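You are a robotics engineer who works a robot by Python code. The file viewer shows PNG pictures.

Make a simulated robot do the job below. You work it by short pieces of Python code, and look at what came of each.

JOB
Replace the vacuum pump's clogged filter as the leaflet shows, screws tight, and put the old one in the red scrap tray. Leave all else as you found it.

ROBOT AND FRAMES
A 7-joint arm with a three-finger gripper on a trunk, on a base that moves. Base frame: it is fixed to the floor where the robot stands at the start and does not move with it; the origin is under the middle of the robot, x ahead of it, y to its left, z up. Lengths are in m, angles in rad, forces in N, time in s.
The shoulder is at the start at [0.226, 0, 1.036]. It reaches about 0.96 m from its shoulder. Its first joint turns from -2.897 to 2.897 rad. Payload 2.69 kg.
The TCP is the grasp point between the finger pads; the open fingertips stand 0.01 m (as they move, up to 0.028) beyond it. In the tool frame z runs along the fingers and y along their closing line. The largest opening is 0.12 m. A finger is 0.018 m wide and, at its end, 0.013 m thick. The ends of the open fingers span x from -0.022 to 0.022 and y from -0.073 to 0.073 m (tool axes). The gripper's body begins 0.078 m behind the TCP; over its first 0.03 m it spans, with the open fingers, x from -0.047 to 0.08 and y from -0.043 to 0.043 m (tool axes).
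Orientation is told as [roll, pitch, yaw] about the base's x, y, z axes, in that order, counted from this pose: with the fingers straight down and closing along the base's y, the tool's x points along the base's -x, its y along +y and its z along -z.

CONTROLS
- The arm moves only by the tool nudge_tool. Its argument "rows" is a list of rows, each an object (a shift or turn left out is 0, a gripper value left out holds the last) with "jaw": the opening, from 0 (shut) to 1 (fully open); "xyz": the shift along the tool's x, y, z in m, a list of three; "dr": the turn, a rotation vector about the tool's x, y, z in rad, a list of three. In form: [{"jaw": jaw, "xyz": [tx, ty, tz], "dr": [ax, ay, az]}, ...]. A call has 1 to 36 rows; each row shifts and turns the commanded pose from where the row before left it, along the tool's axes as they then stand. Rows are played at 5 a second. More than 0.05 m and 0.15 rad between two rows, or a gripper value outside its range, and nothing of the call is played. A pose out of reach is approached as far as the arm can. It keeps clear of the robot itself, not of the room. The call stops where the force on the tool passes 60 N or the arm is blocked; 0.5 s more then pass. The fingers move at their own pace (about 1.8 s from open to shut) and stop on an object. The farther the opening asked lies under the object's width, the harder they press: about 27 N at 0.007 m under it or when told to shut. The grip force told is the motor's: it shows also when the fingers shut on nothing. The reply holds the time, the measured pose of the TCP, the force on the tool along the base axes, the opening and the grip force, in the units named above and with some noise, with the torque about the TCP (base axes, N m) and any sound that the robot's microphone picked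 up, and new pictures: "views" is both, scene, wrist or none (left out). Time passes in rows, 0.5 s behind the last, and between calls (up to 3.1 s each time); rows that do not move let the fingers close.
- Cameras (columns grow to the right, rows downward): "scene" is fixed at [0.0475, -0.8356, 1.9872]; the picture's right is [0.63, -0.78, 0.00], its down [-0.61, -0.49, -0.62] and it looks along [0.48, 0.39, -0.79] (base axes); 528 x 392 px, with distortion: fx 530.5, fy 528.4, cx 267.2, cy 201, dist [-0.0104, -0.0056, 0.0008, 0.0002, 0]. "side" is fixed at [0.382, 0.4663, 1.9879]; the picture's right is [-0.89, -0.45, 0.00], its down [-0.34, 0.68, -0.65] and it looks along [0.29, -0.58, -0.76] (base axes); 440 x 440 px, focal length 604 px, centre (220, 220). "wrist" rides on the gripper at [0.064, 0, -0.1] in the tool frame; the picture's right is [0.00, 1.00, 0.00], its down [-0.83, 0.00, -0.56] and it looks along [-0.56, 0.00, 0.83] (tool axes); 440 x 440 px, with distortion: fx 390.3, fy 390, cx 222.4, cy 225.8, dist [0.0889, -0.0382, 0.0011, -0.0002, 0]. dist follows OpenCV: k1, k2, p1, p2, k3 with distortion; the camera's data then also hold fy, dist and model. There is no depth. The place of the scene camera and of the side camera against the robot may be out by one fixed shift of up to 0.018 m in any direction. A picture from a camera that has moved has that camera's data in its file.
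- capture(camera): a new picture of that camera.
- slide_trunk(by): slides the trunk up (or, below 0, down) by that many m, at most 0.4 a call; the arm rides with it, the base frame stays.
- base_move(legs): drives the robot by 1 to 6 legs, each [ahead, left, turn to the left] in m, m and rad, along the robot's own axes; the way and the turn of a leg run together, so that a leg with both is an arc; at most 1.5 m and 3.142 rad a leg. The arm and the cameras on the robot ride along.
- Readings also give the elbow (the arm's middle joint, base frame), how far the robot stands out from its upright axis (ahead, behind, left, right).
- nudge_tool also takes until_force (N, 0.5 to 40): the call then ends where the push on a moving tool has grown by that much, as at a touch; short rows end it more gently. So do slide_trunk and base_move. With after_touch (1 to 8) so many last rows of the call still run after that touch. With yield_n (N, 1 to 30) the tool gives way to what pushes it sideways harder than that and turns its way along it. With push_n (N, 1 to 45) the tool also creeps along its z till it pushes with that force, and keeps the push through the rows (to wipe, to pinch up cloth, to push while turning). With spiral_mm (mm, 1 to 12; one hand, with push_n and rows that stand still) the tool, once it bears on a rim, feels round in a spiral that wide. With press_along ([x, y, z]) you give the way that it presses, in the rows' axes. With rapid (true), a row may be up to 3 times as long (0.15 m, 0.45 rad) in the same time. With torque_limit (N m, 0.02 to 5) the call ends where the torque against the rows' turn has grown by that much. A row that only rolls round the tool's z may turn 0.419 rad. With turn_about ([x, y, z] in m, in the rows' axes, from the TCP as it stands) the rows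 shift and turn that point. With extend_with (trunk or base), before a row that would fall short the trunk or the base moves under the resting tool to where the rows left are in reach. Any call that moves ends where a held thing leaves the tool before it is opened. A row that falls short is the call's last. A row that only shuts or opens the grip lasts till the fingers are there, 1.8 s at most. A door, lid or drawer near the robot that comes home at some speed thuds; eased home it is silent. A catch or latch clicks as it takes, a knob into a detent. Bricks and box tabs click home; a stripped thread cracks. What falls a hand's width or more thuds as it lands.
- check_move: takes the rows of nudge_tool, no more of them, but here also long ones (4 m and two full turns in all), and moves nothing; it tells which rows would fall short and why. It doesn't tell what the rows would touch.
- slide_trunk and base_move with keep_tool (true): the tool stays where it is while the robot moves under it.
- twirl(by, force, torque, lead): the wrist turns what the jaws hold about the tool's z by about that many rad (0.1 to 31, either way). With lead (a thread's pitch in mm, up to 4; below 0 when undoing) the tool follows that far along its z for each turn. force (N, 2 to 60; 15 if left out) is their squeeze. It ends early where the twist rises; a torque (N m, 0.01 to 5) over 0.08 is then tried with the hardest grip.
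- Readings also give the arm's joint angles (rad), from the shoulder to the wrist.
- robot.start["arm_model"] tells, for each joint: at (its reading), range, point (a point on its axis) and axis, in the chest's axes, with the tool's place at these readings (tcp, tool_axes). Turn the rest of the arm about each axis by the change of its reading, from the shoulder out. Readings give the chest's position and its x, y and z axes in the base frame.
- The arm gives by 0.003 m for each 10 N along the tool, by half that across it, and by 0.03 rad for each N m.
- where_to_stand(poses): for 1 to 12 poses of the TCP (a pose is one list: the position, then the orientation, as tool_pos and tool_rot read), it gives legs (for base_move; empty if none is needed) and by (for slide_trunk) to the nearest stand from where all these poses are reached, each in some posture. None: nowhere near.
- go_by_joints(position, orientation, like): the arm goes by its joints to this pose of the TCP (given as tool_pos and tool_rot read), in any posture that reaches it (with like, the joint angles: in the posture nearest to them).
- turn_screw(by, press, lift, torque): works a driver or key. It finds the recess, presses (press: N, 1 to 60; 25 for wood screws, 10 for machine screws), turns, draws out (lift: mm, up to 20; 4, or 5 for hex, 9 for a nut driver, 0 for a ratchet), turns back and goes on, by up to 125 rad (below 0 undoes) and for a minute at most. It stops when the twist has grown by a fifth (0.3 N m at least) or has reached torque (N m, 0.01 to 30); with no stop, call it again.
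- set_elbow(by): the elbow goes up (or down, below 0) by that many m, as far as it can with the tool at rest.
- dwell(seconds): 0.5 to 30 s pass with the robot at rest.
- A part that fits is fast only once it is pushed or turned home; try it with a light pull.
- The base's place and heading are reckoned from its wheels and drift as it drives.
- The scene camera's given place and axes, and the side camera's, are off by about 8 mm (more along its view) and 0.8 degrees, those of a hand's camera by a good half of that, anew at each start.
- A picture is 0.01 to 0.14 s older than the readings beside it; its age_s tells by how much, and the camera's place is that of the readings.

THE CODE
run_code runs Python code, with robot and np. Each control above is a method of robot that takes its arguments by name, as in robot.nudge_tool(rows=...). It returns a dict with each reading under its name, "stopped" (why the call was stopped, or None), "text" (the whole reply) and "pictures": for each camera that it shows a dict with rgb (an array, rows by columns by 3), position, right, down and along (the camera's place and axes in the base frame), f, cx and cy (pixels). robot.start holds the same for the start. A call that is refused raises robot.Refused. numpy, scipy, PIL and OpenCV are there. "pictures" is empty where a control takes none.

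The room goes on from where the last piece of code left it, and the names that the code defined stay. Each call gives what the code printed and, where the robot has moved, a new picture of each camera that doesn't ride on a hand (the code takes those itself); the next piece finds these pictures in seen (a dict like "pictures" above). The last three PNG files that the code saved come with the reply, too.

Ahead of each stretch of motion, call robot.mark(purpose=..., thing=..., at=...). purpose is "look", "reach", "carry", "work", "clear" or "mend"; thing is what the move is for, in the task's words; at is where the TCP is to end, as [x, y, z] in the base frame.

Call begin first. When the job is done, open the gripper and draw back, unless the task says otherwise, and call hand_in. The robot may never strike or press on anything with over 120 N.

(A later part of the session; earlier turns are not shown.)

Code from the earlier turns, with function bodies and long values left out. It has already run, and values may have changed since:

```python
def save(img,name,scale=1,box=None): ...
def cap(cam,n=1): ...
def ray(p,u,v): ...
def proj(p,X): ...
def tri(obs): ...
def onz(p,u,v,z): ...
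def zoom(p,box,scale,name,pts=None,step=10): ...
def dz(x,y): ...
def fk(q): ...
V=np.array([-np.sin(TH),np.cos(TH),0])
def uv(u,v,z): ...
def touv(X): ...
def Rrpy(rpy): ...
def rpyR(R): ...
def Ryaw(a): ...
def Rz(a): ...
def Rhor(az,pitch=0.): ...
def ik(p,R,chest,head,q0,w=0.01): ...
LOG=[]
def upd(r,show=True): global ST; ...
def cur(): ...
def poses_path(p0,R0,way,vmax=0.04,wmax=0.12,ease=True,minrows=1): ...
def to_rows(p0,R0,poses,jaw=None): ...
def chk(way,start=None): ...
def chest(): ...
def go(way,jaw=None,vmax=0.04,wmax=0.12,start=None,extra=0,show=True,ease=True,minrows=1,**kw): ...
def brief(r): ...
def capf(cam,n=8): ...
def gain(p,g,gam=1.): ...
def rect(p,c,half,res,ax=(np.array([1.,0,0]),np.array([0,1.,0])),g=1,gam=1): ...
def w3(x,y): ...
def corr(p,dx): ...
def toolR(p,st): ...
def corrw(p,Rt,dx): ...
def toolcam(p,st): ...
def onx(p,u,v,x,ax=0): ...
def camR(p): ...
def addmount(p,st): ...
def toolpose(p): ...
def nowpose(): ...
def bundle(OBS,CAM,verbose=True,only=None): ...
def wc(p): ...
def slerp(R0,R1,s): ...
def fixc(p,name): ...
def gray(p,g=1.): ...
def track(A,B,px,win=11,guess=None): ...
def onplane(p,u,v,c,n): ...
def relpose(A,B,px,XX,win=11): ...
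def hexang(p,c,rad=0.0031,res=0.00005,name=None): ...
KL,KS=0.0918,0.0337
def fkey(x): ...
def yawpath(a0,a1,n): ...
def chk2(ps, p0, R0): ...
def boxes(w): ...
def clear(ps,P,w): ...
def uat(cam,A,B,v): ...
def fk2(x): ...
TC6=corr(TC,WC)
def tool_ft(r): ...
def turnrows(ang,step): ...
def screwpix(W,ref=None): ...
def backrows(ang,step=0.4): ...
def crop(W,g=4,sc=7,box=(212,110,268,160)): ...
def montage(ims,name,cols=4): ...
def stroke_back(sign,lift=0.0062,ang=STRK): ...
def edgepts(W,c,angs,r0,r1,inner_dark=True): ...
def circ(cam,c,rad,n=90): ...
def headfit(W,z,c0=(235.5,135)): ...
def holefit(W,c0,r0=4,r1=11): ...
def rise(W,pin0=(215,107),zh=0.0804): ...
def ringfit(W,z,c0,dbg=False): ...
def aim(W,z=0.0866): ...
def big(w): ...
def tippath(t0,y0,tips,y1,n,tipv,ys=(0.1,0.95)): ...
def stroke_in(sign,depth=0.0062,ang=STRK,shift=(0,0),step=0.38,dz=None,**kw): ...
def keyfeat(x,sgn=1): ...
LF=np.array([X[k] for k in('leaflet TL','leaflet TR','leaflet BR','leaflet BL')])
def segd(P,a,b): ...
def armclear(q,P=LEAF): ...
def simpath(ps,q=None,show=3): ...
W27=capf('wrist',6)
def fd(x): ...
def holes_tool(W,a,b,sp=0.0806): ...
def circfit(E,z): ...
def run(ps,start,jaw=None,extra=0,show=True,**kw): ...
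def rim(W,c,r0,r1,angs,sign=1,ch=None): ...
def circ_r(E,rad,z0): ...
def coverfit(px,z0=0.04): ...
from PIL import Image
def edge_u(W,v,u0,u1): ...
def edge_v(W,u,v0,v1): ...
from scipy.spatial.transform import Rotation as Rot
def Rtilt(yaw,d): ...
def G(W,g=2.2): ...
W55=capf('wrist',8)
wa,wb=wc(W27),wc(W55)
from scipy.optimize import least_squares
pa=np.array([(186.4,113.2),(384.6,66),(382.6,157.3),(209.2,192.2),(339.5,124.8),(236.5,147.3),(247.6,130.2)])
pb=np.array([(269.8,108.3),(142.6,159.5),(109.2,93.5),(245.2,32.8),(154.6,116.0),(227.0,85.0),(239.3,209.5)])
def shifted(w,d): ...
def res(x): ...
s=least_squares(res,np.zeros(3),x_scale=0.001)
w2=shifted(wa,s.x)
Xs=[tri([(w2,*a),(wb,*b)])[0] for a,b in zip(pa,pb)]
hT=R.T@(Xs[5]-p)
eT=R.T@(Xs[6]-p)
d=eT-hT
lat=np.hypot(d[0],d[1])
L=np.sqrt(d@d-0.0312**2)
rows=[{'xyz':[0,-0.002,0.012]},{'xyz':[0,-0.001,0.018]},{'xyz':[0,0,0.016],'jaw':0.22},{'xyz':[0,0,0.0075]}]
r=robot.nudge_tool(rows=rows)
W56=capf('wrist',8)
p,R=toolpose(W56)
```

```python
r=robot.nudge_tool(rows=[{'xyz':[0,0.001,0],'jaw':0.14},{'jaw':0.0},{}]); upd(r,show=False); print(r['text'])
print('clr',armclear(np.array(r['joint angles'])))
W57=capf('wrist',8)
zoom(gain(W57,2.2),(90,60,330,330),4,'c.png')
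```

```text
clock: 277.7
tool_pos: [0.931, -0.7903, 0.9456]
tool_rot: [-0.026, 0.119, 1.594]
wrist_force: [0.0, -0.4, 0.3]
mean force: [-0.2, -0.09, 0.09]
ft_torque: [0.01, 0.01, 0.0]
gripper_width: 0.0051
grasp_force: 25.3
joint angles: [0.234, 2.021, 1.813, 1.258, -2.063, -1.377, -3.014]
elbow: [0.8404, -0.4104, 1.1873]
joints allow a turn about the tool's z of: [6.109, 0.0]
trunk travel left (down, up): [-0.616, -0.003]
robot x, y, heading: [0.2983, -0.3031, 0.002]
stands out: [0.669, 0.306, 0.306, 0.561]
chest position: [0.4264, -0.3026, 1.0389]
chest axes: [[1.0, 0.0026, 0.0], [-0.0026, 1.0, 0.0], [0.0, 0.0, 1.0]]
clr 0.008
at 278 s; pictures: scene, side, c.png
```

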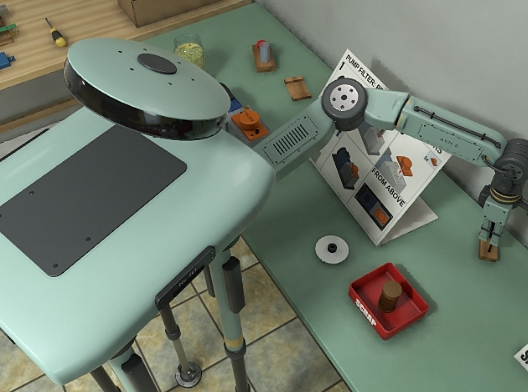

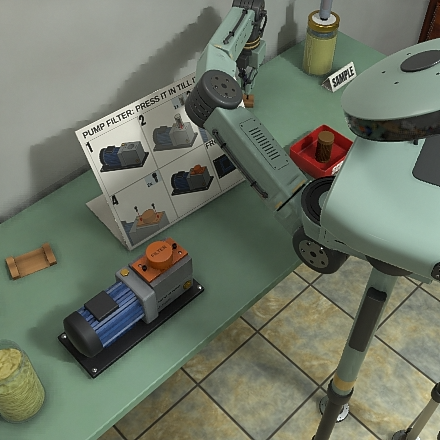

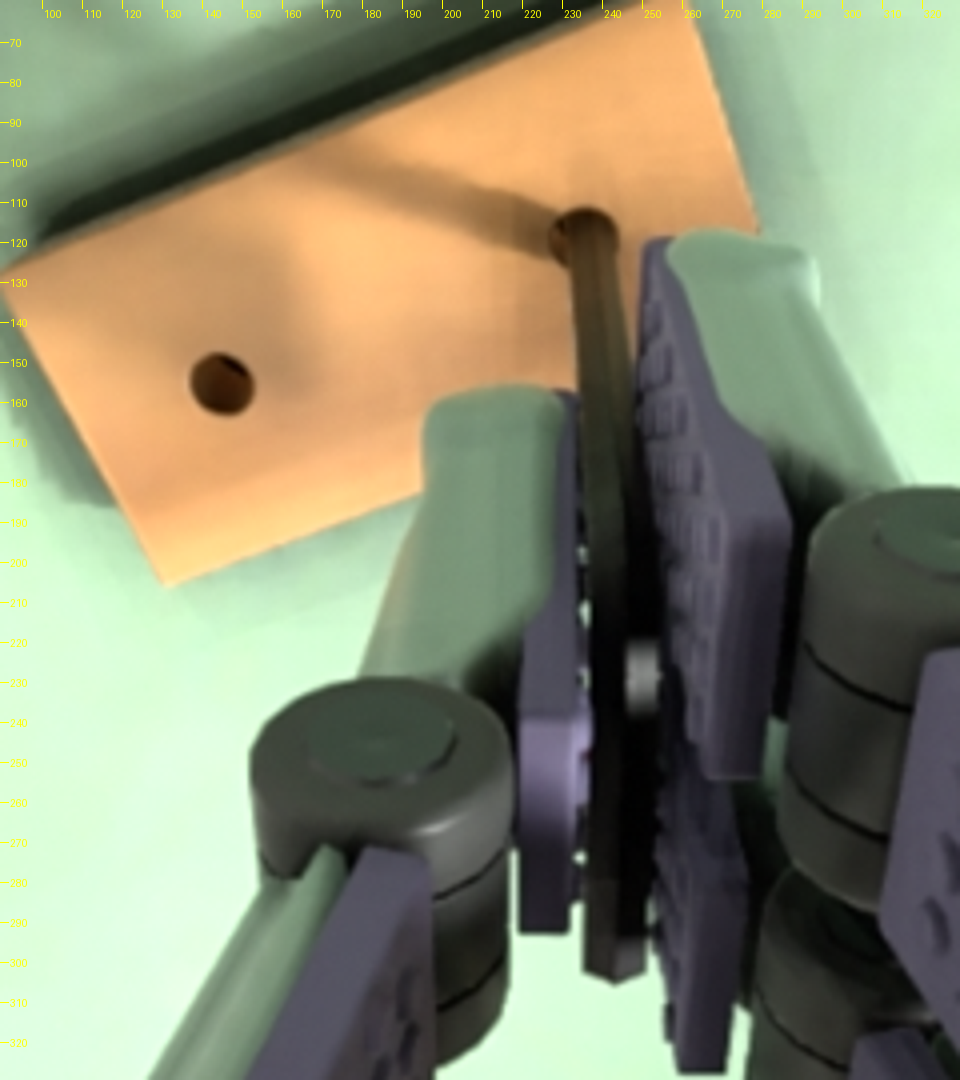

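```python
p0,R0=cur()
tipL=np.array([0.0063,0.0,0.083]); PIV=[0.0063,0.0,0.083]
SR=np.array([0.8102,-0.1796,0.9888]); SL=np.array([0.8352,-0.1042,0.9888])
yR0=1.9
RR=Ryaw(yR0); pR=SR+np.array([0,0,0.008])-RR@tipL
way=[(p0-0.02*R0[:,2],R0),(p0-0.042*R0[:,2],R0),(uv(1.07,-0.455,1.03),slerp(R0,Ryaw(1.5),0.7)),(uv(0.97,-0.43,1.055),Ryaw(1.48)),(uv(0.88,-0.28,1.075),Ryaw(1.55)),(uv(0.84,-0.06,1.084),Ryaw(1.78)),(pR+np.array([0,0,0.004])-0.03*V,Ryaw(1.89)),(pR,RR)]
ps=poses_path(p0,R0,way,vmax=0.035,wmax=0.1)
print(len(ps)); print(chk2(ps,p0,R0)); simpath(ps,show=2); print(clear(ps,LF,0.01))
for p,R in ps: print(touv(p+R@tipL).round(4))
```

```text
25
25 would fall short: row 5, 6, 7, 8, 9, 10, 11, 12, 13, 14, 15 (row 5: joint 2, 7 at its end (1 is at the shoulder); short by 0.034 m and 0.017 rad; another posture of the arm reaches the last pose; with extend_with the robot looks for a place from which the rows are in reach)
None
0 [ 0.23  2.04  1.8   1.24 -2.08 -1.4  -3.  ] 0.0 elb [ 0.923 -0.106  1.195] tcp [ 1.141 -0.43   0.962] clr 0.022
2 [ 0.27  2.12  1.76  1.22 -2.14 -1.52 -3.  ] 0.0 elb [ 0.91  -0.118  1.22 ] tcp [ 1.111 -0.439  1.014] clr 0.071
4 [ 0.31  2.16  1.74  1.25 -2.2  -1.6  -3.  ] 0.177 elb [ 0.9   -0.133  1.235] tcp [ 1.05  -0.458  1.037] clr 0.104
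6 [ 0.21  2.16  1.6   1.39 -2.22 -1.65 -3.  ] 0.486 elb [ 0.898 -0.104  1.239] tcp [ 0.987 -0.442  1.051] clr 0.12
8 [-0.02  2.16  1.43  1.62 -2.27 -1.64 -3.  ] 0.726 elb [ 0.886 -0.035  1.244] tcp [ 0.941 -0.395  1.063] clr 0.097
10 [-0.32  2.16  1.26  1.86 -2.33 -1.6  -3.  ] 0.818 elb [0.848 0.047 1.249] tcp [ 0.905 -0.337  1.07 ] clr 0.106
12 [-0.64  2.16  1.09  2.06 -2.4  -1.57 -3.  ] 0.734 elb [0.783 0.116 1.254] tcp [ 0.878 -0.276  1.075] clr 0.15
14 [-0.94  2.16  0.94  2.19 -2.46 -1.57 -3.  ] 0.551 elb [0.707 0.159 1.257] tcp [ 0.862 -0.21   1.079] clr 0.189
16 [-1.15  2.16  0.85  2.24 -2.49 -1.62 -3.  ] 0.26 elb [0.645 0.175 1.259] tcp [ 0.851 -0.143  1.082] clr 0.214
18 [-1.3   2.13  0.82  2.25 -2.47 -1.69 -2.99] 0.0 elb [0.602 0.185 1.251] tcp [ 0.843 -0.076  1.084] clr 0.227
20 [-1.43  2.02  0.82  2.24 -2.4  -1.79 -2.9 ] 0.0 elb [0.559 0.205 1.216] tcp [ 0.831 -0.009  1.084] clr 0.241
22 [-1.53  1.93  0.85  2.18 -2.31 -1.88 -2.78] 0.0 elb [0.524 0.214 1.186] tcp [0.821 0.058 1.084] clr 0.253
24 [-1.57  1.87  0.9   2.11 -2.22 -1.94 -2.67] 0.0 elb [0.509 0.219 1.166] tcp [0.82  0.108 1.08 ] clr 0.256
[ 63  70  86  92  97  98 102 105 112 123 131 136 143 155 162 168 182 200 223 250 256 244 235 229 224]
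[ 1.149  -0.4443  0.8808]
[ 1.1438 -0.4421  0.9135]
[ 1.1162 -0.4506  0.9315]
[ 1.0853 -0.4603  0.9431]
[ 1.0534 -0.4661  0.9538]
[ 1.0203 -0.4609  0.9616]
[ 0.9888 -0.4483  0.968 ]
[ 0.9629 -0.4269  0.9745]
[ 0.9422 -0.4007  0.9797]
[ 0.9239 -0.3726  0.9838]
[ 0.9073 -0.3433  0.9872]
[ 0.8927 -0.3129  0.99  ]
[ 0.8805 -0.2815  0.9923]
[ 0.8711 -0.249   0.9943]
[ 0.8641 -0.2159  0.9963]
[ 0.8587 -0.1825  0.998 ]
[ 0.8543 -0.1489  0.9994]
[ 0.8502 -0.1153  1.0004]
[ 0.8457 -0.0816  1.0009]
[ 0.8405 -0.0481  1.001 ]
[ 0.8348 -0.0147  1.001 ]
[0.8295 0.0188 1.0009]
[0.8252 0.0525 1.0009]
[0.823  0.0862 0.9996]
[0.8235 0.1029 0.9968]
at 278 s; pictures: scene, side
```

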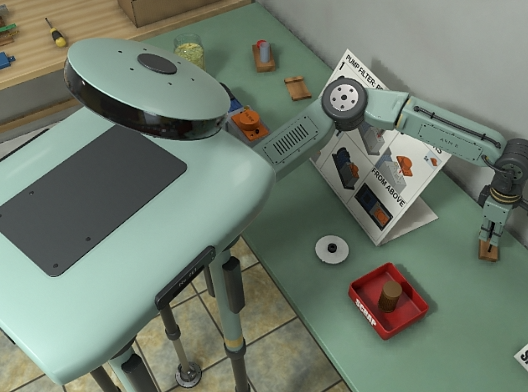

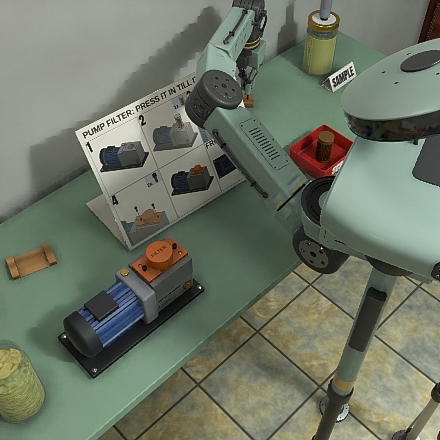

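```python
yR0=2.02
RR=Ryaw(yR0); pR=SR+np.array([0,0,0.008])-RR@tipL
way=[(p0-0.02*R0[:,2],R0),(p0-0.04*R0[:,2],R0),(uv(1.07,-0.45,1.03),slerp(R0,Ryaw(1.05),0.7)),(uv(0.97,-0.42,1.055),Ryaw(0.92)),(uv(0.885,-0.27,1.075),Ryaw(0.98)),(uv(0.845,-0.06,1.083),Ryaw(1.58)),(pR+np.array([0,0,0.003])-0.03*V,Ryaw(1.96)),(pR,RR)]
ps=poses_path(p0,R0,way,vmax=0.033,wmax=0.12)
print(len(ps)); print(chk2(ps,p0,R0)); simpath(ps,show=2); print(clear(ps,LF,0.01))
for p,R in ps[:4]+ps[-3:]: print(touv(p+R@tipL).round(4), R0.T@(p-p0))
```

```text
26
26 every row is in reach
None
0 [ 0.23  2.04  1.8   1.24 -2.08 -1.4  -3.  ] 0.0 elb [ 0.924 -0.106  1.195] tcp [ 1.141 -0.43   0.962] clr 0.021
2 [ 0.25  2.09  1.75  1.21 -2.12 -1.51 -2.86] 0.0 elb [ 0.915 -0.113  1.213] tcp [ 1.122 -0.433  1.008] clr 0.061
4 [ 0.27  2.13  1.69  1.28 -2.14 -1.59 -2.75] 0.0 elb [ 0.906 -0.12   1.227] tcp [ 1.07 -0.45  1.03] clr 0.093
6 [ 0.19  2.16  1.56  1.48 -2.16 -1.62 -2.73] 0.0 elb [ 0.898 -0.097  1.24 ] tcp [ 1.008 -0.442  1.046] clr 0.125
8 [ 0.04  2.16  1.4   1.68 -2.18 -1.65 -2.73] 0.0 elb [ 0.889 -0.053  1.245] tcp [ 0.958 -0.405  1.059] clr 0.135
10 [-0.16  2.16  1.24  1.87 -2.23 -1.66 -2.79] 0.0 elb [0.87  0.003 1.249] tcp [ 0.922 -0.351  1.067] clr 0.143
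12 [-0.36  2.13  1.09  2.02 -2.28 -1.69 -2.82] 0.0 elb [0.844 0.06  1.243] tcp [ 0.894 -0.292  1.073] clr 0.164
14 [-0.57  2.08  0.96  2.14 -2.33 -1.73 -2.89] 0.0 elb [0.807 0.116 1.231] tcp [ 0.873 -0.231  1.077] clr 0.187
16 [-0.78  2.01  0.87  2.21 -2.36 -1.79 -2.96] 0.0 elb [0.758 0.165 1.214] tcp [ 0.861 -0.166  1.081] clr 0.203
18 [-0.97  1.94  0.8   2.24 -2.36 -1.86 -3.  ] 0.0 elb [0.704 0.203 1.191] tcp [ 0.852 -0.102  1.083] clr 0.216
20 [-1.15  1.86  0.77  2.24 -2.34 -1.94 -3.  ] 0.0 elb [0.647 0.227 1.165] tcp [ 0.84  -0.037  1.083] clr 0.231
22 [-1.32  1.8   0.77  2.21 -2.29 -2.01 -2.97] 0.0 elb [0.59  0.238 1.145] tcp [0.827 0.027 1.083] clr 0.246
24 [-1.49  1.81  0.84  2.14 -2.22 -2.01 -2.87] 0.0 elb [0.533 0.231 1.146] tcp [0.818 0.091 1.082] clr 0.257
25 [-1.51  1.8   0.86  2.12 -2.19 -2.01 -2.85] 0.0 elb [0.525 0.23  1.144] tcp [0.819 0.107 1.08 ] clr 0.256
[ 63  67  79  89 100 105 105 104  98  95 102 116 136 155 168 177 193 202 212 229 252 253 243 233 225 216]
[ 1.149  -0.4443  0.8802] [ 0.      0.     -0.0163]
[ 1.1454 -0.4417  0.9093] [ 0.0003  0.0012 -0.0458]
[ 1.1272 -0.4453  0.9254] [ 0.0012  0.0175 -0.0627]
[ 1.0992 -0.4526  0.9373] [ 0.0016  0.0446 -0.0757]
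[0.8253 0.0538 0.9999] [-0.5524  0.119  -0.2075]
[0.8228 0.0866 0.9989] [-0.5837  0.1101 -0.21  ]
[0.8235 0.1029 0.9968] [-0.5988  0.1038 -0.2095]
at 278 s; pictures: scene, side
```

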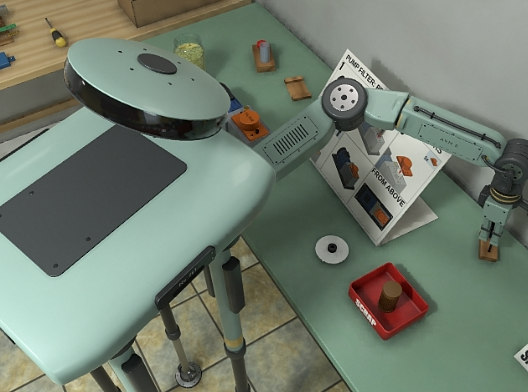

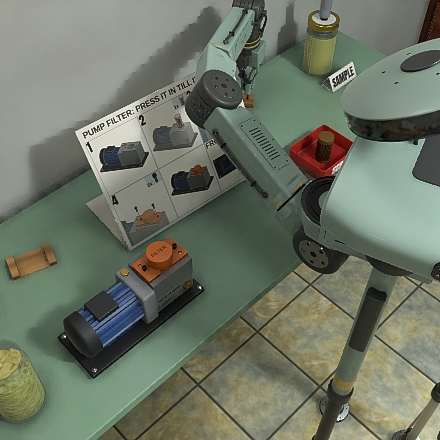

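```python
ps2=[(p0-d*R0[:,2],R0) for d in (0.004,0.012,0.026)]+ps[1:]
robot.mark(purpose='carry',thing='hex key to the right cover screw',at=[float(x) for x in pR])
r=run(ps2,(p0,R0),extra=1)
W58=capf('wrist',12)
Image.fromarray(G(W58)).resize((880,880),Image.BICUBIC).save('c.png')
zoom(gain(W58,4),(205,70,270,140),12,'a.png')
```

```text
t 283.9 pos [0.8066, -0.1732, 1.0793] rot [0.005, 0.001, 2.023] F [-0.2, 0.3, 0.0] T [0.0, -0.03, -0.01] w 0.0051 g 25.3
  q [-1.632, 1.943, 0.929, 2.114, -2.253, -1.866, -2.731] elbow [0.5331, 0.0267, 1.1871] chest [0.4262, -0.3026, 1.0389] stopped None {"joints allow a turn about the tool's z of": [5.76, 0.0]}
  err [-0.9  0.7 -0.5] mm 29 rows
at 284 s; pictures: scene, side, c.png, a.png
```

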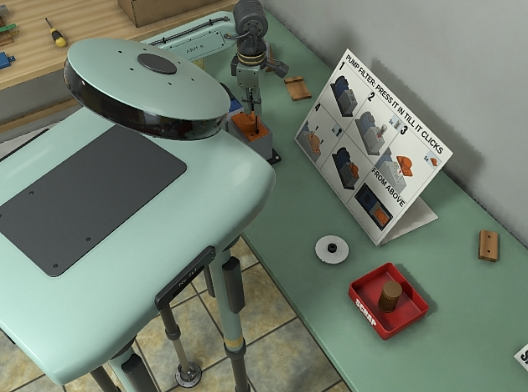

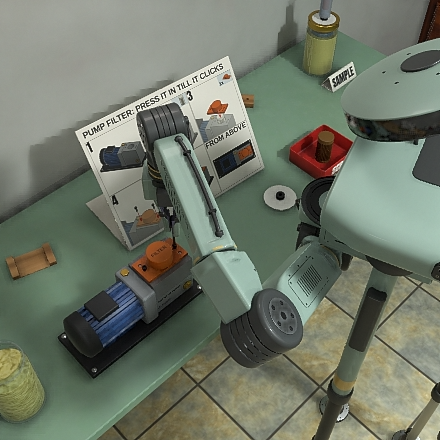

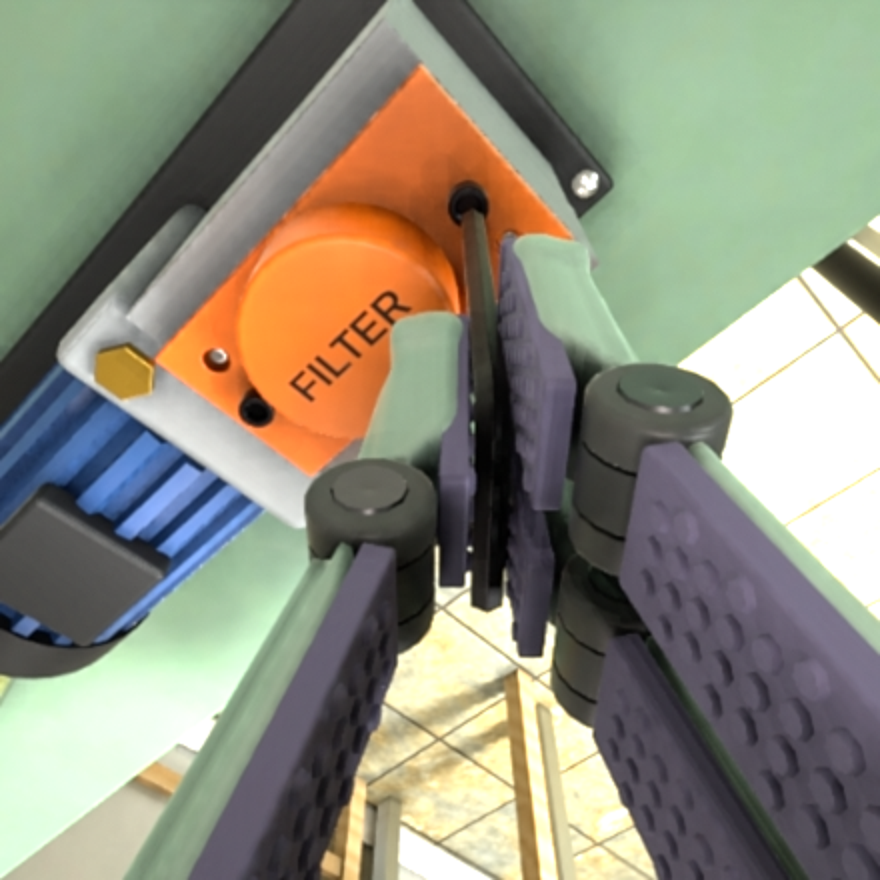

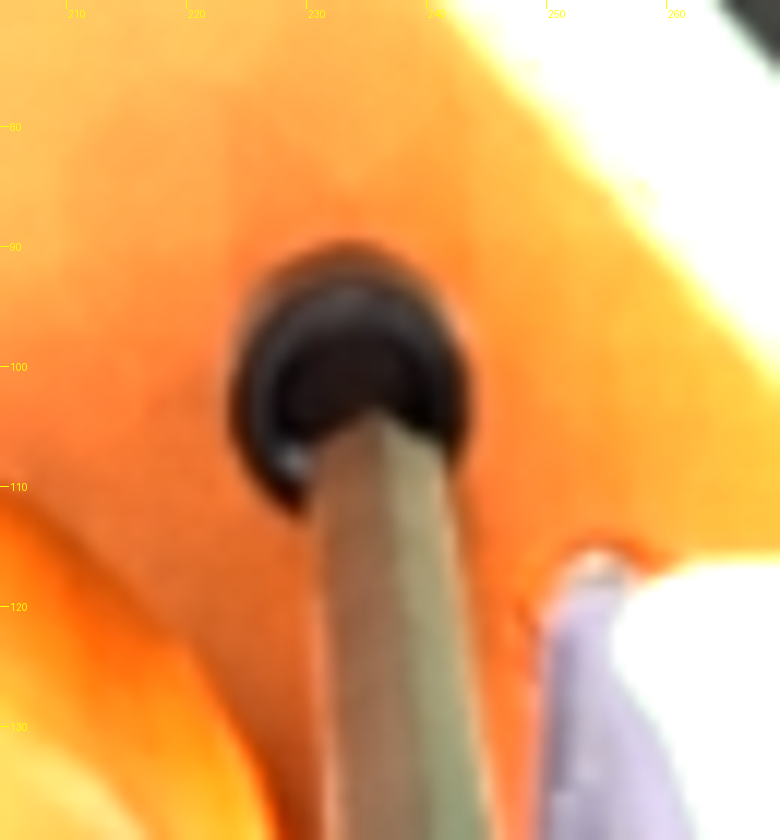

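```python
W58=capf('wrist',40)
def enh(W,box,sc,name,hi=None,gam=0.6,pts=None):
    f=W['f32']; u0,v0,u1,v1=box
    hi=hi or 30
    x=dict(W); x['rgb']=(np.clip(f/hi,0,1)**gam*255).astype(np.uint8)
    return zoom(x,box,sc,name,pts=pts,step=5)
print(W58['f32'][96:106,228:240].mean(2).round(0))
enh(W58,(216,85,252,121),24,'a.png',hi=35,gam=0.9)
zoom(gain(W58,3),(228,285,262,315),14,'b.png')
def keyfit(tipv,endv,x0=(0.0063,0,0.083,0,0)):
    # tipv: front vertex of tip; endv: top vertex of short leg's end
    def model(x):
        Rk=Rot.from_rotvec([x[4],x[3],0]).as_matrix(); t=np.array(x[:3])
        return np.array([t+Rk@[0.00289,0,0], t+Rk@[-(KS-0.00289),0,-KL]])
    def res(x): 
        q=proj(TC6,model(x)); return np.r_[q[0]-tipv,q[1]-endv,(x[2]-x0[2])*500]
    s=least_squares(res,np.array(x0,float),x_scale=[1e-3]*3+[1e-2]*2); return s.x,s.fun
print(keyfit((236,103.6),(243.2,305.3)))
print(onx(TC6,233.6,103,0.0905,2))
```

```text
[[13. 15. 16. 16. 16. 15. 14. 13. 14. 14. 16. 15.]
 [14. 14. 14. 12. 12. 11. 10. 10. 10. 11. 14. 14.]
 [14. 13.  9.  8.  8.  8.  8.  8.  8.  7.  8. 11.]
 [12.  8.  6.  6.  7.  7.  7.  8.  8.  7.  5.  7.]
 [ 7.  4.  5.  6.  7.  7.  7.  7.  8.  8.  6.  4.]
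 [ 5.  3.  6.  6.  7.  7.  7.  7.  7.  7.  6.  4.]
 [ 3.  4.  6.  6.  6.  7.  7.  7.  6.  6.  5.  3.]
 [ 3.  5.  6.  6.  6.  7.  7.  7.  7.  5.  4.  2.]
 [ 3.  5.  6.  5.  5.  6.  8. 13. 15. 11.  4.  1.]
 [ 3.  3.  4.  4.  6. 10. 14. 19. 21. 24. 15.  5.]]
(array([ 0.0069, -0.0002,  0.083 ,  0.0288,  0.0073]), array([ 0.,  0.,  0., -0.,  0.]))
[ 0.0078 -0.0011  0.0905]
at 284 s; pictures: a.png, b.png
```

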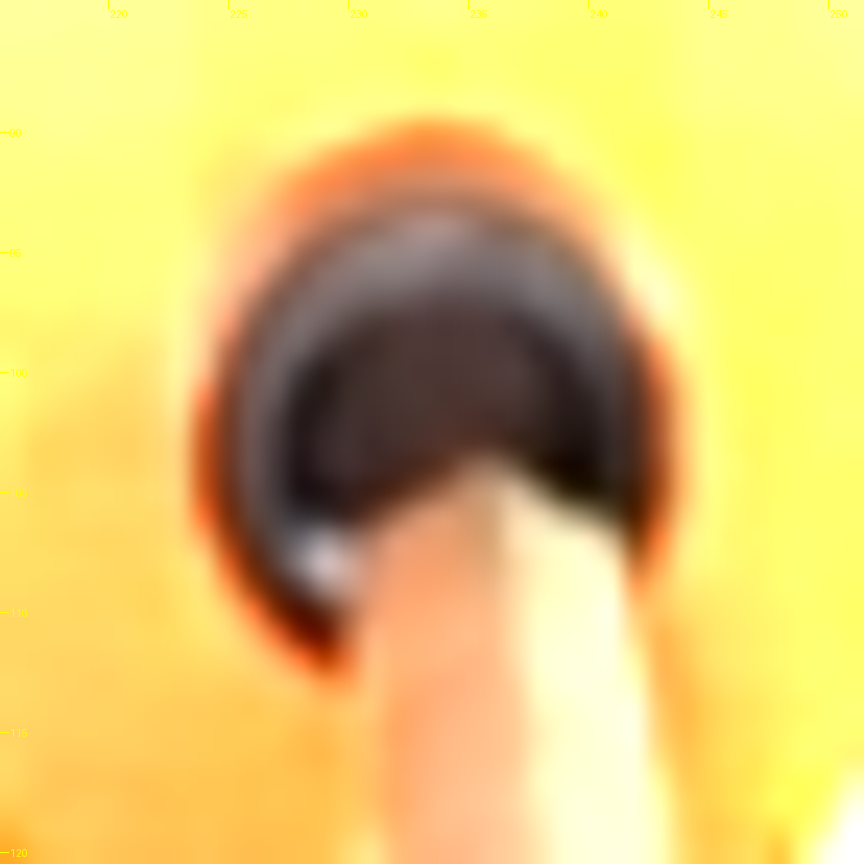

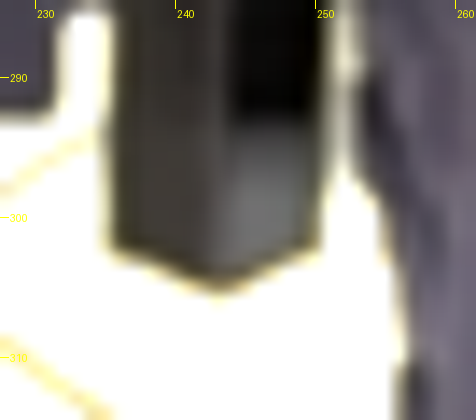

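```python
from scipy.ndimage import map_coordinates
for z in (0.082,0.0825,0.083): print(keyfit((236,103.6),(243.0,304.8),x0=(0.0063,0,z,0,0))[0])
def sockfit(W,z,c0,name=None,amax=115):
    # fits the socket's mouth (dark disc inside the lighter top ring) and the head's flanks, in the plane z of the tool frame
    g=W['f32'].mean(2); c=onx(TC6,c0[0],c0[1],z,2)[:2]
    for it in range(3):
        E=[];O=[]
        for a in np.radians(np.arange(-amax,amax+1,7.5)):
            rs=np.linspace(0.0022,0.0068,47); Pn=np.c_[c[0]+rs*np.cos(a),c[1]+rs*np.sin(a),np.full(47,z)]
            q=proj(TC6,Pn); pr=map_coordinates(g,[q[:,1],q[:,0]],order=1); d=np.gradient(pr)
            m=(rs>0.0026)&(rs<0.0040); k=np.argmax(np.where(m,d,-9)); w=np.clip(d[max(k-4,0):k+5]-0.4*d[k],0,None)
            if w.sum()>0: rr=(w*rs[max(k-4,0):k+5]).sum()/w.sum(); E.append([c[0]+rr*np.cos(a),c[1]+rr*np.sin(a)])
            if 80<=abs(np.degrees(a))<=amax:
                m=(rs>0.0042)&(rs<0.0062); k=np.argmax(np.where(m,d,-9)); w=np.clip(d[k-5:k+6]-0.3*d[k],0,None)
                if w.sum()>0: rr=(w*rs[k-5:k+6]).sum()/w.sum(); O.append([c[0]+rr*np.cos(a),c[1]+rr*np.sin(a)])
        E=np.array(E);O=np.array(O)
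        s=least_squares(lambda x:np.r_[np.hypot(*(E-x[:2]).T)-x[2],np.hypot(*(O-x[:2]).T)-x[3]]*1e4,[c[0],c[1],0.0033,0.005],x_scale=1e-3,loss='soft_l1')
        c=s.x[:2]
    if name:
        q=proj(TC6,np.c_[np.r_[E,O],np.full(len(E)+len(O),z)]); u,v=proj(TC6,np.r_[c,z])[0]
        enh(W,(int(u)-16,int(v)-16,int(u)+16,int(v)+16),20,name,hi=45,gam=0.9,pts=[tuple(x) for x in q])
    return s.x,np.std(s.fun)/10
print(sockfit(W58,0.0905,(233.8,103.8),'a.png'))
try: print(ringfit(W58,0.0905,(233.8,103.8)))
except Exception as e: print(e)
```

```text
[ 0.0072 -0.0003  0.082   0.0126  0.0054]
[ 0.0071 -0.0003  0.0825  0.0187  0.0059]
[ 0.0069 -0.0002  0.083   0.0249  0.0063]
(array([ 0.0076, -0.0009,  0.0032,  0.0048]), np.float64(0.2664153135314421))
(array([ 0.0088, -0.001 ,  0.0905]), array([233.7534, 100.8358]), np.float64(0.28153642663907874), np.float64(4.068530616722532))
at 284 s; pictures: a.png
```

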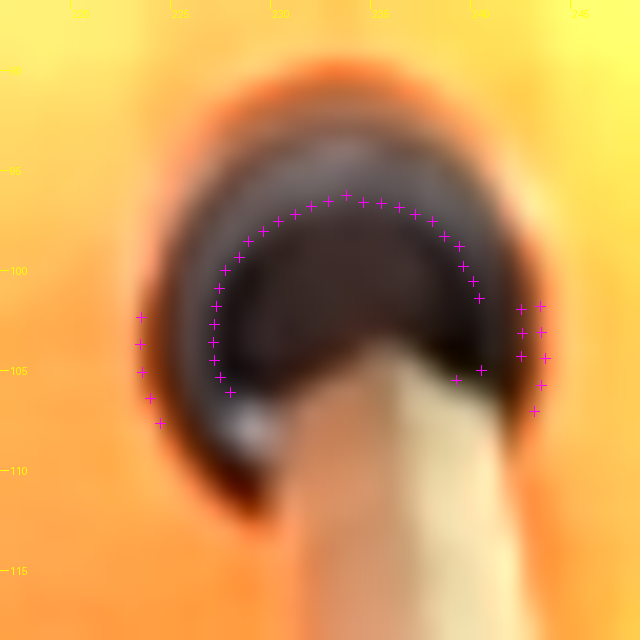

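```python
tipL=np.array([0.0071,-0.0003,0.0825]); PIV=[0.0071,-0.0003,0.0825]
robot.mark(purpose='work',thing='right cover screw',at=[0.8075,-0.174,1.064])
rows=[{'xyz':[0.0005,-0.0007,0.003]},{'xyz':[0,0,0.002]}]+[{'xyz':[0,0,0.0013]}]*2+[{'xyz':[0,0,0.001]}]*5
r=robot.nudge_tool(rows=rows,until_force=2.5); upd(r,show=False); print(r['text'])
W59=capf('wrist',24)
enh(W59,(216,90,256,130),20,'a.png',hi=60,gam=0.8)
print(toolpose(W59)[0])
```

```text
clock: 284.9
tool_pos: [0.8079, -0.1738, 1.0774]
tool_rot: [0.005, 0.0, 2.023]
wrist_force: [-0.7, -1.0, 0.2]
ft_torque: [0.01, 0.03, -0.02]
gripper_width: 0.0051
grasp_force: 25.5
joint angles: [-1.632, 1.941, 0.932, 2.117, -2.25, -1.864, -2.733]
elbow: [0.5331, 0.0278, 1.1866]
joints allow a turn about the tool's z of: [5.76, 0.0]
trunk travel left (down, up): [-0.616, -0.003]
robot x, y, heading: [0.2983, -0.3031, 0.002]
stands out: [0.56, 0.306, 0.406, 0.306]
chest position: [0.4263, -0.3027, 1.0388]
chest axes: [[1.0, 0.0026, 0.0001], [-0.0026, 1.0, 0.0], [-0.0001, 0.0, 1.0]]
stopped in row 3: the force on the tool changed by as much as was asked; the commanded pose now lies on the row's line, as far along as the tool got
[ 0.8086 -0.1718  1.0769]
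at 285 s; pictures: scene, side, a.png
```

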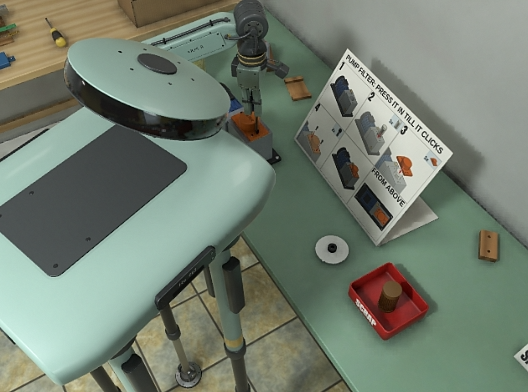

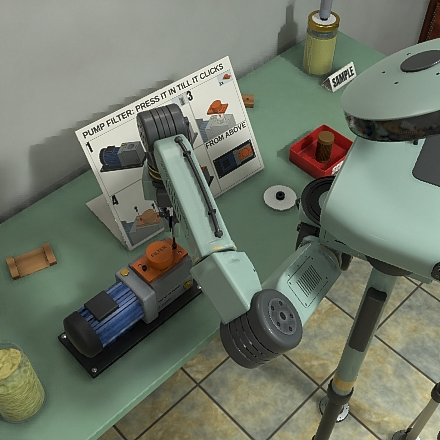

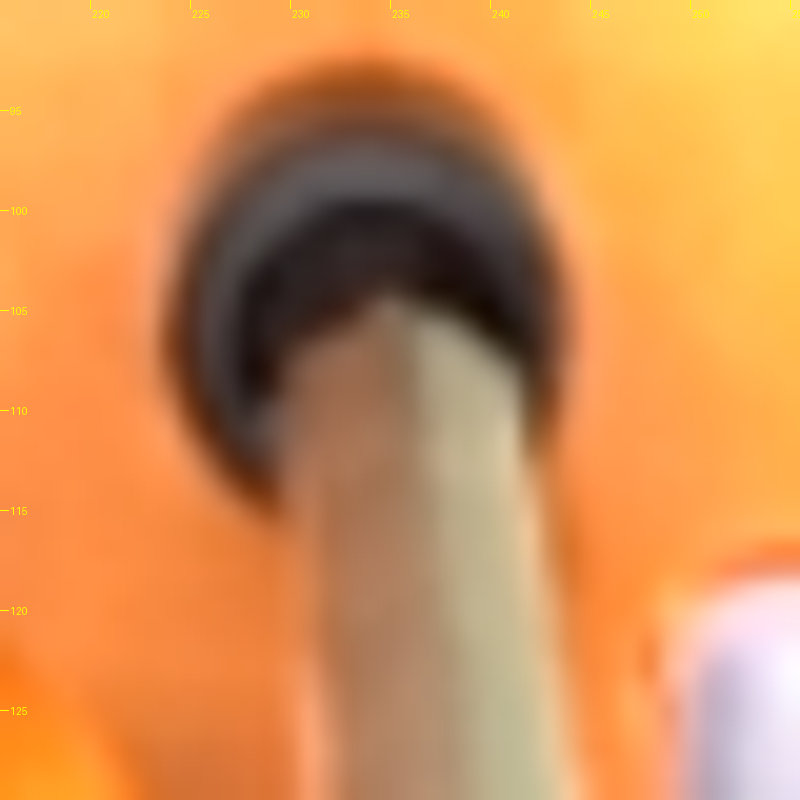

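```python
zoom(gain(W59,2.2),(60,15,310,255),4,'a.png')
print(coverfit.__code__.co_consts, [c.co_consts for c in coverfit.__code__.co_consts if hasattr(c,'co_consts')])
print(sockfit(W59,0.088,(233.8,106.5),'b.png',amax=100))
print(track(W58,W59,[(243,303),(238,150),(236,106)]))
```

```text
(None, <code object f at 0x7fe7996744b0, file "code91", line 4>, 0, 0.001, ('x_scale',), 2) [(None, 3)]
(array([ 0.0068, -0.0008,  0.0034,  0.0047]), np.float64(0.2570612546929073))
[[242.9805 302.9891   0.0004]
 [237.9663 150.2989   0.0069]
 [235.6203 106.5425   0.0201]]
at 285 s; pictures: a.png, b.png
```

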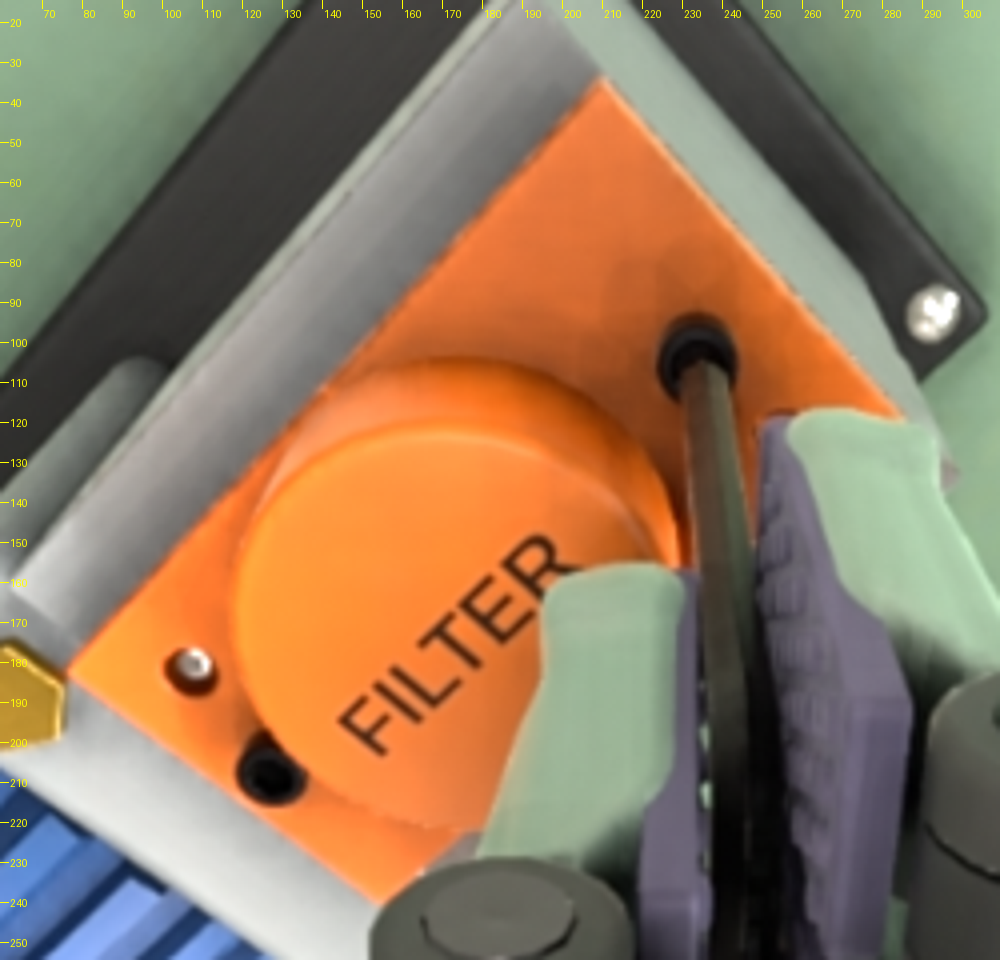

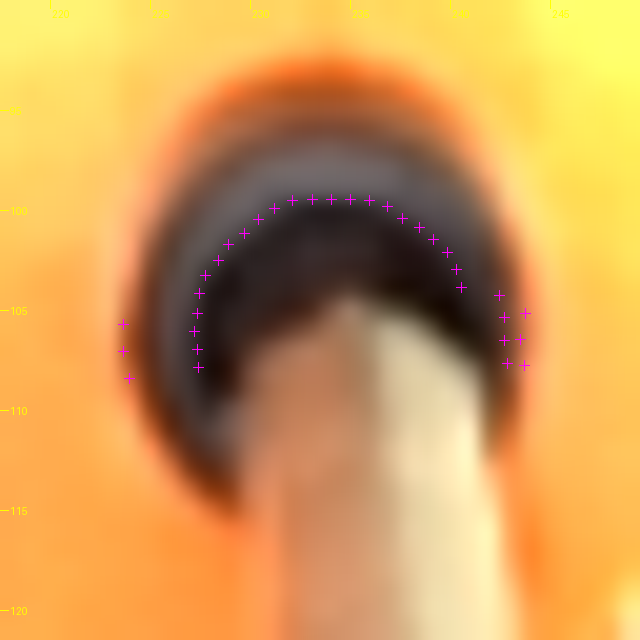

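```python
c30=[onx(TC6,u,v,0.0326,2) for u,v in [(149.7,3.5),(347,5),(171.7,279.3),(301,280.7)]]
Lp=(np.linalg.norm(c30[0]-c30[2])+np.linalg.norm(c30[1]-c30[3]))/2; print('plate',Lp,np.linalg.norm(c30[0]-c30[1]),np.linalg.norm(c30[2]-c30[3]))
for z in (0.095,0.097,0.099,0.101): print(z,np.linalg.norm(onx(TC6,210.3,33.0,z,2)-onx(TC6,76,182.5,z,2)))
for z in (0.084,0.086,0.088,0.090): print(z,np.linalg.norm(onx(TC6,233.9,106.7,z,2)-onx(TC6,127.5,208.8,z,2)))
print([ (l['clock'],l['tool_pos'][2]) for l in LOG[-3:]])
```

```text
plate 0.1039866762912623 0.055856709437876365 0.056464588397468464
0.095 0.10414947897127176
0.097 0.1052368359053873
0.099 0.10632419283950285
0.101 0.10741154977361841
0.084 0.07850417799222673
0.086 0.07937371978779235
0.088 0.08024326158335797
0.09 0.0811128033789236
[(277.7, 0.9456), (283.9, 1.0793), (284.9, 1.0774)]
at 285 s; pictures: none, as the robot has not moved
```

```python
rows=[{'xyz':[0.0,-0.0004,0.0012]}]+[{'xyz':[0,0,0.0012]}]*8
r=robot.nudge_tool(rows=rows,until_force=3.5); upd(r,show=False); print(r['text'])
W60=capf('wrist',24)
enh(W60,(216,90,256,130),20,'a.png',hi=60,gam=0.8)
print(toolpose(W60)[0]); print(track(W58,W60,[(243,303),(238,150)]))
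```

```text
clock: 286.4
tool_pos: [0.8093, -0.1739, 1.0777]
tool_rot: [0.005, 0.0, 2.023]
wrist_force: [-0.3, 0.2, -1.2]
ft_torque: [0.0, -0.01, 0.05]
gripper_width: 0.0051
grasp_force: 25.7
joint angles: [-1.628, 1.941, 0.935, 2.115, -2.248, -1.864, -2.733]
elbow: [0.5358, 0.0261, 1.1855]
joints allow a turn about the tool's z of: [5.76, 0.0]
trunk travel left (down, up): [-0.616, -0.003]
robot x, y, heading: [0.2983, -0.3031, 0.002]
stands out: [0.561, 0.306, 0.406, 0.306]
chest position: [0.4263, -0.3026, 1.0388]
chest axes: [[1.0, 0.0026, 0.0001], [-0.0026, 1.0, 0.0], [-0.0001, 0.0, 1.0]]
stopped in row 5: the force on the tool changed by as much as was asked; the commanded pose now lies on the row's line, as far along as the tool got
[ 0.8087 -0.1729  1.0765]
[[243.0036 302.9956   0.001 ]
 [238.0506 150.4913   0.0388]]
at 286 s; pictures: scene, side, a.png
```

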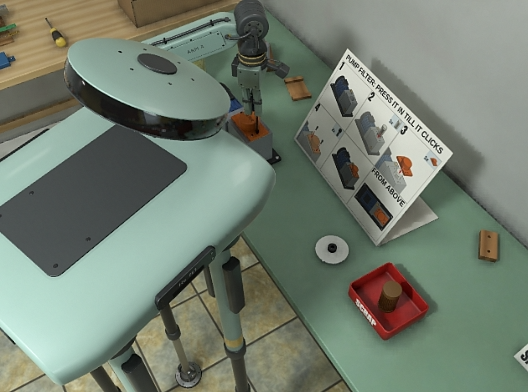

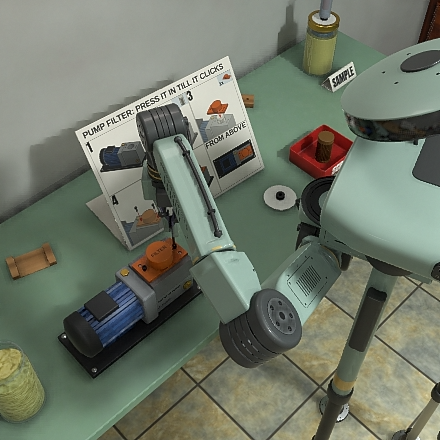

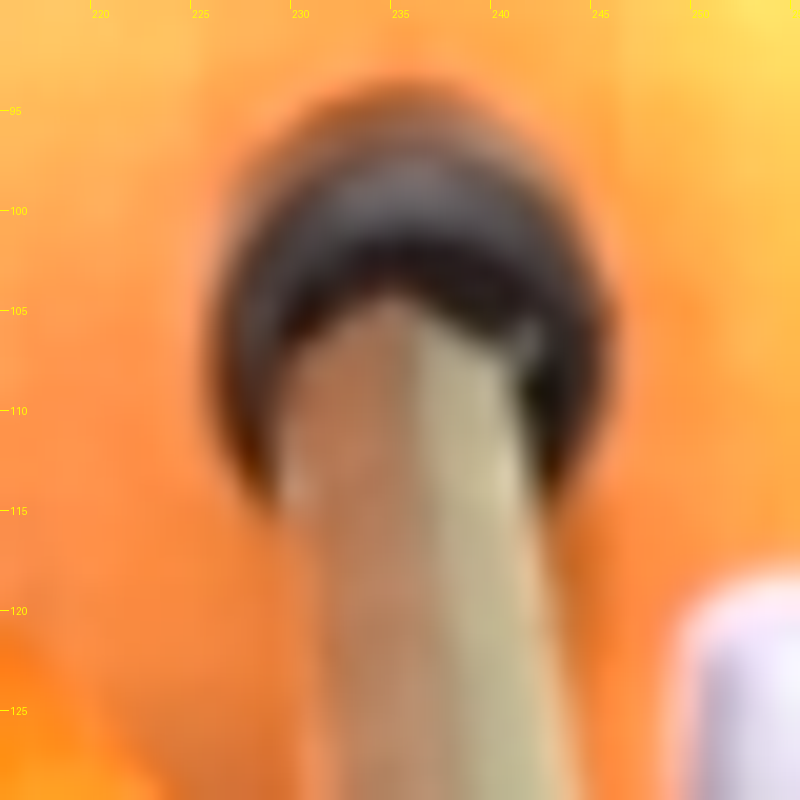

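```python
KL=0.0955
print(keyfit((235.4,104.0),(243.0,304.8),x0=(0.0063,0,0.086,0,0))[0], sockfit(W60,0.087,(236,108.3),amax=100))
tipL=np.array([0.0060,-0.0003,0.086]); PIV=[0.0060,-0.0003,0.086]
rows=[{'xyz':[0.0001,0.0002,0.0012]},{}]+[{'dr':[0,0,0.14]}]*8
r=robot.nudge_tool(rows=rows,push_n=3,turn_about=PIV); upd(r,show=False); print(r['text'])
W61=capf('wrist',24)
enh(W61,(216,90,256,130),20,'a.png',hi=60,gam=0.8)
print(toolpose(W61)[0]); print(track(W58,W61,[(243,303),(238,150)]))
```

```text
[ 0.0058 -0.0004  0.086  -0.0049  0.006 ] (array([0.0056, 0.0001, 0.0041, 0.0046]), np.float64(0.11841612278051698))
clock: 288.9
tool_pos: [0.8145, -0.174, 1.0763]
tool_rot: [-0.001, 0.003, 0.903]
wrist_force: [0.1, 1.0, 3.4]
ft_torque: [0.06, 0.01, -0.03]
gripper_width: 0.0051
grasp_force: 24.9
joint angles: [-1.475, 1.773, 0.864, 2.105, -2.164, -2.03, -1.749]
elbow: [0.5831, 0.0406, 1.1328]
joints allow a turn about the tool's z of: [4.712, -0.698]
trunk travel left (down, up): [-0.616, -0.003]
robot x, y, heading: [0.2983, -0.3031, 0.002]
stands out: [0.567, 0.306, 0.414, 0.306]
chest position: [0.4262, -0.3027, 1.0389]
chest axes: [[1.0, 0.0026, 0.0002], [-0.0026, 1.0, 0.0], [-0.0002, 0.0, 1.0]]
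[ 0.815  -0.1736  1.0758]
[[243.5171 302.3562   0.2316]
 [237.996  152.009    0.2019]]
at 289 s; pictures: scene, side, a.png
```

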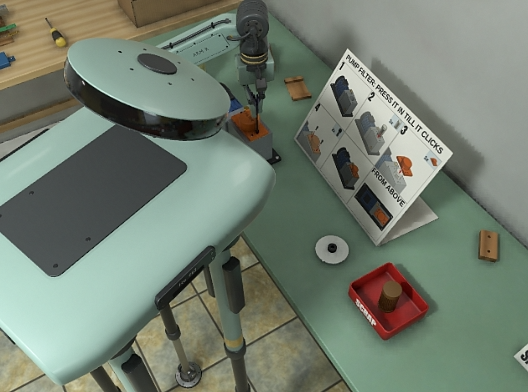

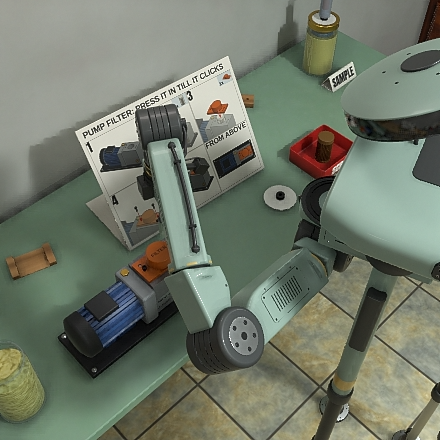

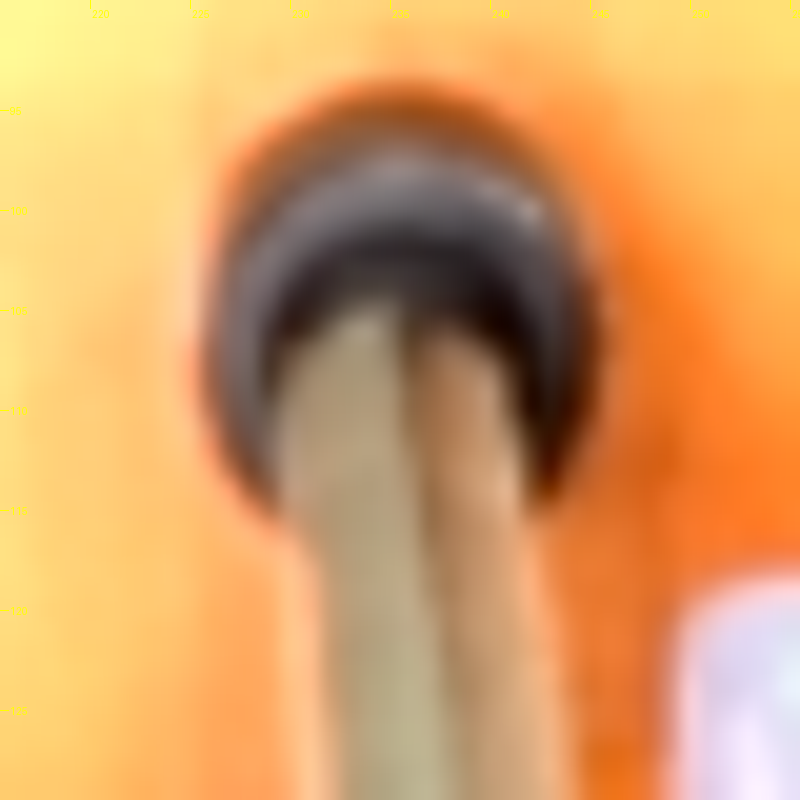

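```python
def platefit(W,x0,name=None,hl=0.052,hw=0.028,th=0.0075):
    # x0=(cx,cy,z_top,yaw) of the plate in the tool frame; long axis along yaw
    f=W['f32']; o=(f[...,0]-f[...,2])/(f.sum(2)+6)      # orangeness
    cam=TC6['position']; x=np.array(x0,float)
    def frame(x): 
        a=np.array([np.cos(x[3]),np.sin(x[3]),0]); b=np.array([-a[1],a[0],0]); return np.array([x[0],x[1],x[2]]),a,b
    for it,span in enumerate((0.006,0.003,0.002,0.002)):
        c,a,b=frame(x); obs=[]
        for ei,(n,t,h,l) in enumerate([(a,b,hl,hw),(-a,b,hl,hw),(b,a,hw,hl),(-b,a,hw,hl)]):
            low=((cam-c)@n>h)
            for s in np.linspace(-l+0.004,l-0.004,int(l/0.0012)):
                ds=np.linspace(-span,span,41); Pn=c+n*h+t*s+np.outer(ds,n)+[0,0,th*low]
                q=proj(TC6,Pn)
                if q.min()<2 or q.max()>437: continue
                if (q[:,0]>188).any() and (q[:,0]<300).any() and (q[:,1]>np.where(q[:,0]>244,112,150)).any(): continue
                if (q[:,0]>145).any() and (q[:,1]>222).any(): continue
                if (q[:,0]>285).any() and (q[:,1]>172).any(): continue
                pr=map_coordinates(o,[q[:,1],q[:,0]],order=1); hi=pr[:4].mean(); lo=pr[-4:].mean()
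                if hi<0.3 or lo>0.14 or hi-lo<0.25: continue
                k=np.where(pr<(hi+lo)/2)[0][0]
                if k==0: continue
                w=(pr[k-1]-(hi+lo)/2)/(pr[k-1]-pr[k]); obs.append((ei,low,*(q[k-1]*(1-w)+q[k]*w)))
        obs=np.array(obs); D=np.array([ray(TC6,u,v)[1] if isinstance(ray(TC6,u,v),tuple) else ray(TC6,u,v) for u,v in obs[:,2:]])
        def res(x):
            c,a,b=frame(x); N=np.array([a,-a,b,-b])[obs[:,0].astype(int)]; Hh=np.array([hl,hl,hw,hw])[obs[:,0].astype(int)]
            z=x[2]+th*obs[:,1]; Pp=cam+D*((z-cam[2])/D[:,2])[:,None]
            return np.r_[(((Pp-c)*N).sum(1)-Hh)*1e4,(x[2]-x0[2])*3e3]
        s=least_squares(res,x,x_scale=[1e-3,1e-3,1e-3,1e-2],loss='soft_l1'); x=s.x
    if name: zoom(gain(W,2.2),(20,0,440,340),3,name,pts=[tuple(p) for p in obs[:,2:]],step=50)
    c,a,b=frame(x)
    return x,np.bincount(obs[:,0].astype(int),minlength=4),np.std(s.fun)/10,c+0.04*a,c-0.04*a
def plate0(W):
    p,R=toolpose(W); c=R.T@(np.r_[(SR[:2]+SL[:2])/2,0.979]-p); d=R.T@(SL-SR); return (c[0],c[1],c[2],np.arctan2(d[1],d[0]))
for W,nm in ((W58,'a.png'),(W59,None),(W60,None),(W61,'b.png')):
    print(np.round(plate0(W),4),platefit(W,plate0(W),nm))
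```

```text
[-0.0202 -0.027   0.0996 -2.3682] (array([-0.0214, -0.0296,  0.0998, -2.3586]), array([20, 22, 43,  3]), np.float64(0.10392531590807023), array([-0.0497, -0.0578,  0.0998]), array([ 0.007 , -0.0014,  0.0998]))
[-0.0209 -0.0263  0.0977 -2.371 ] (array([-0.0221, -0.0296,  0.0976, -2.3596]), array([20, 21, 43,  3]), np.float64(0.14767749143405615), array([-0.0504, -0.0578,  0.0976]), array([ 0.0063, -0.0014,  0.0976]))
[-0.022  -0.0266  0.0973 -2.3707] (array([-0.0226, -0.0286,  0.0973, -2.3595]), array([19, 20, 43,  1]), np.float64(0.12746559273829391), array([-0.051 , -0.0568,  0.0973]), array([ 0.0058, -0.0004,  0.0973]))
[-0.0301  0.014   0.0966  2.7914] (array([-0.0312,  0.0132,  0.0955,  2.8061]), array([ 0, 23, 11, 12]), np.float64(0.0650949879847467), array([-0.069 ,  0.0264,  0.0955]), array([0.0066, 0.0001, 0.0955]))
at 289 s; pictures: a.png, b.png
```

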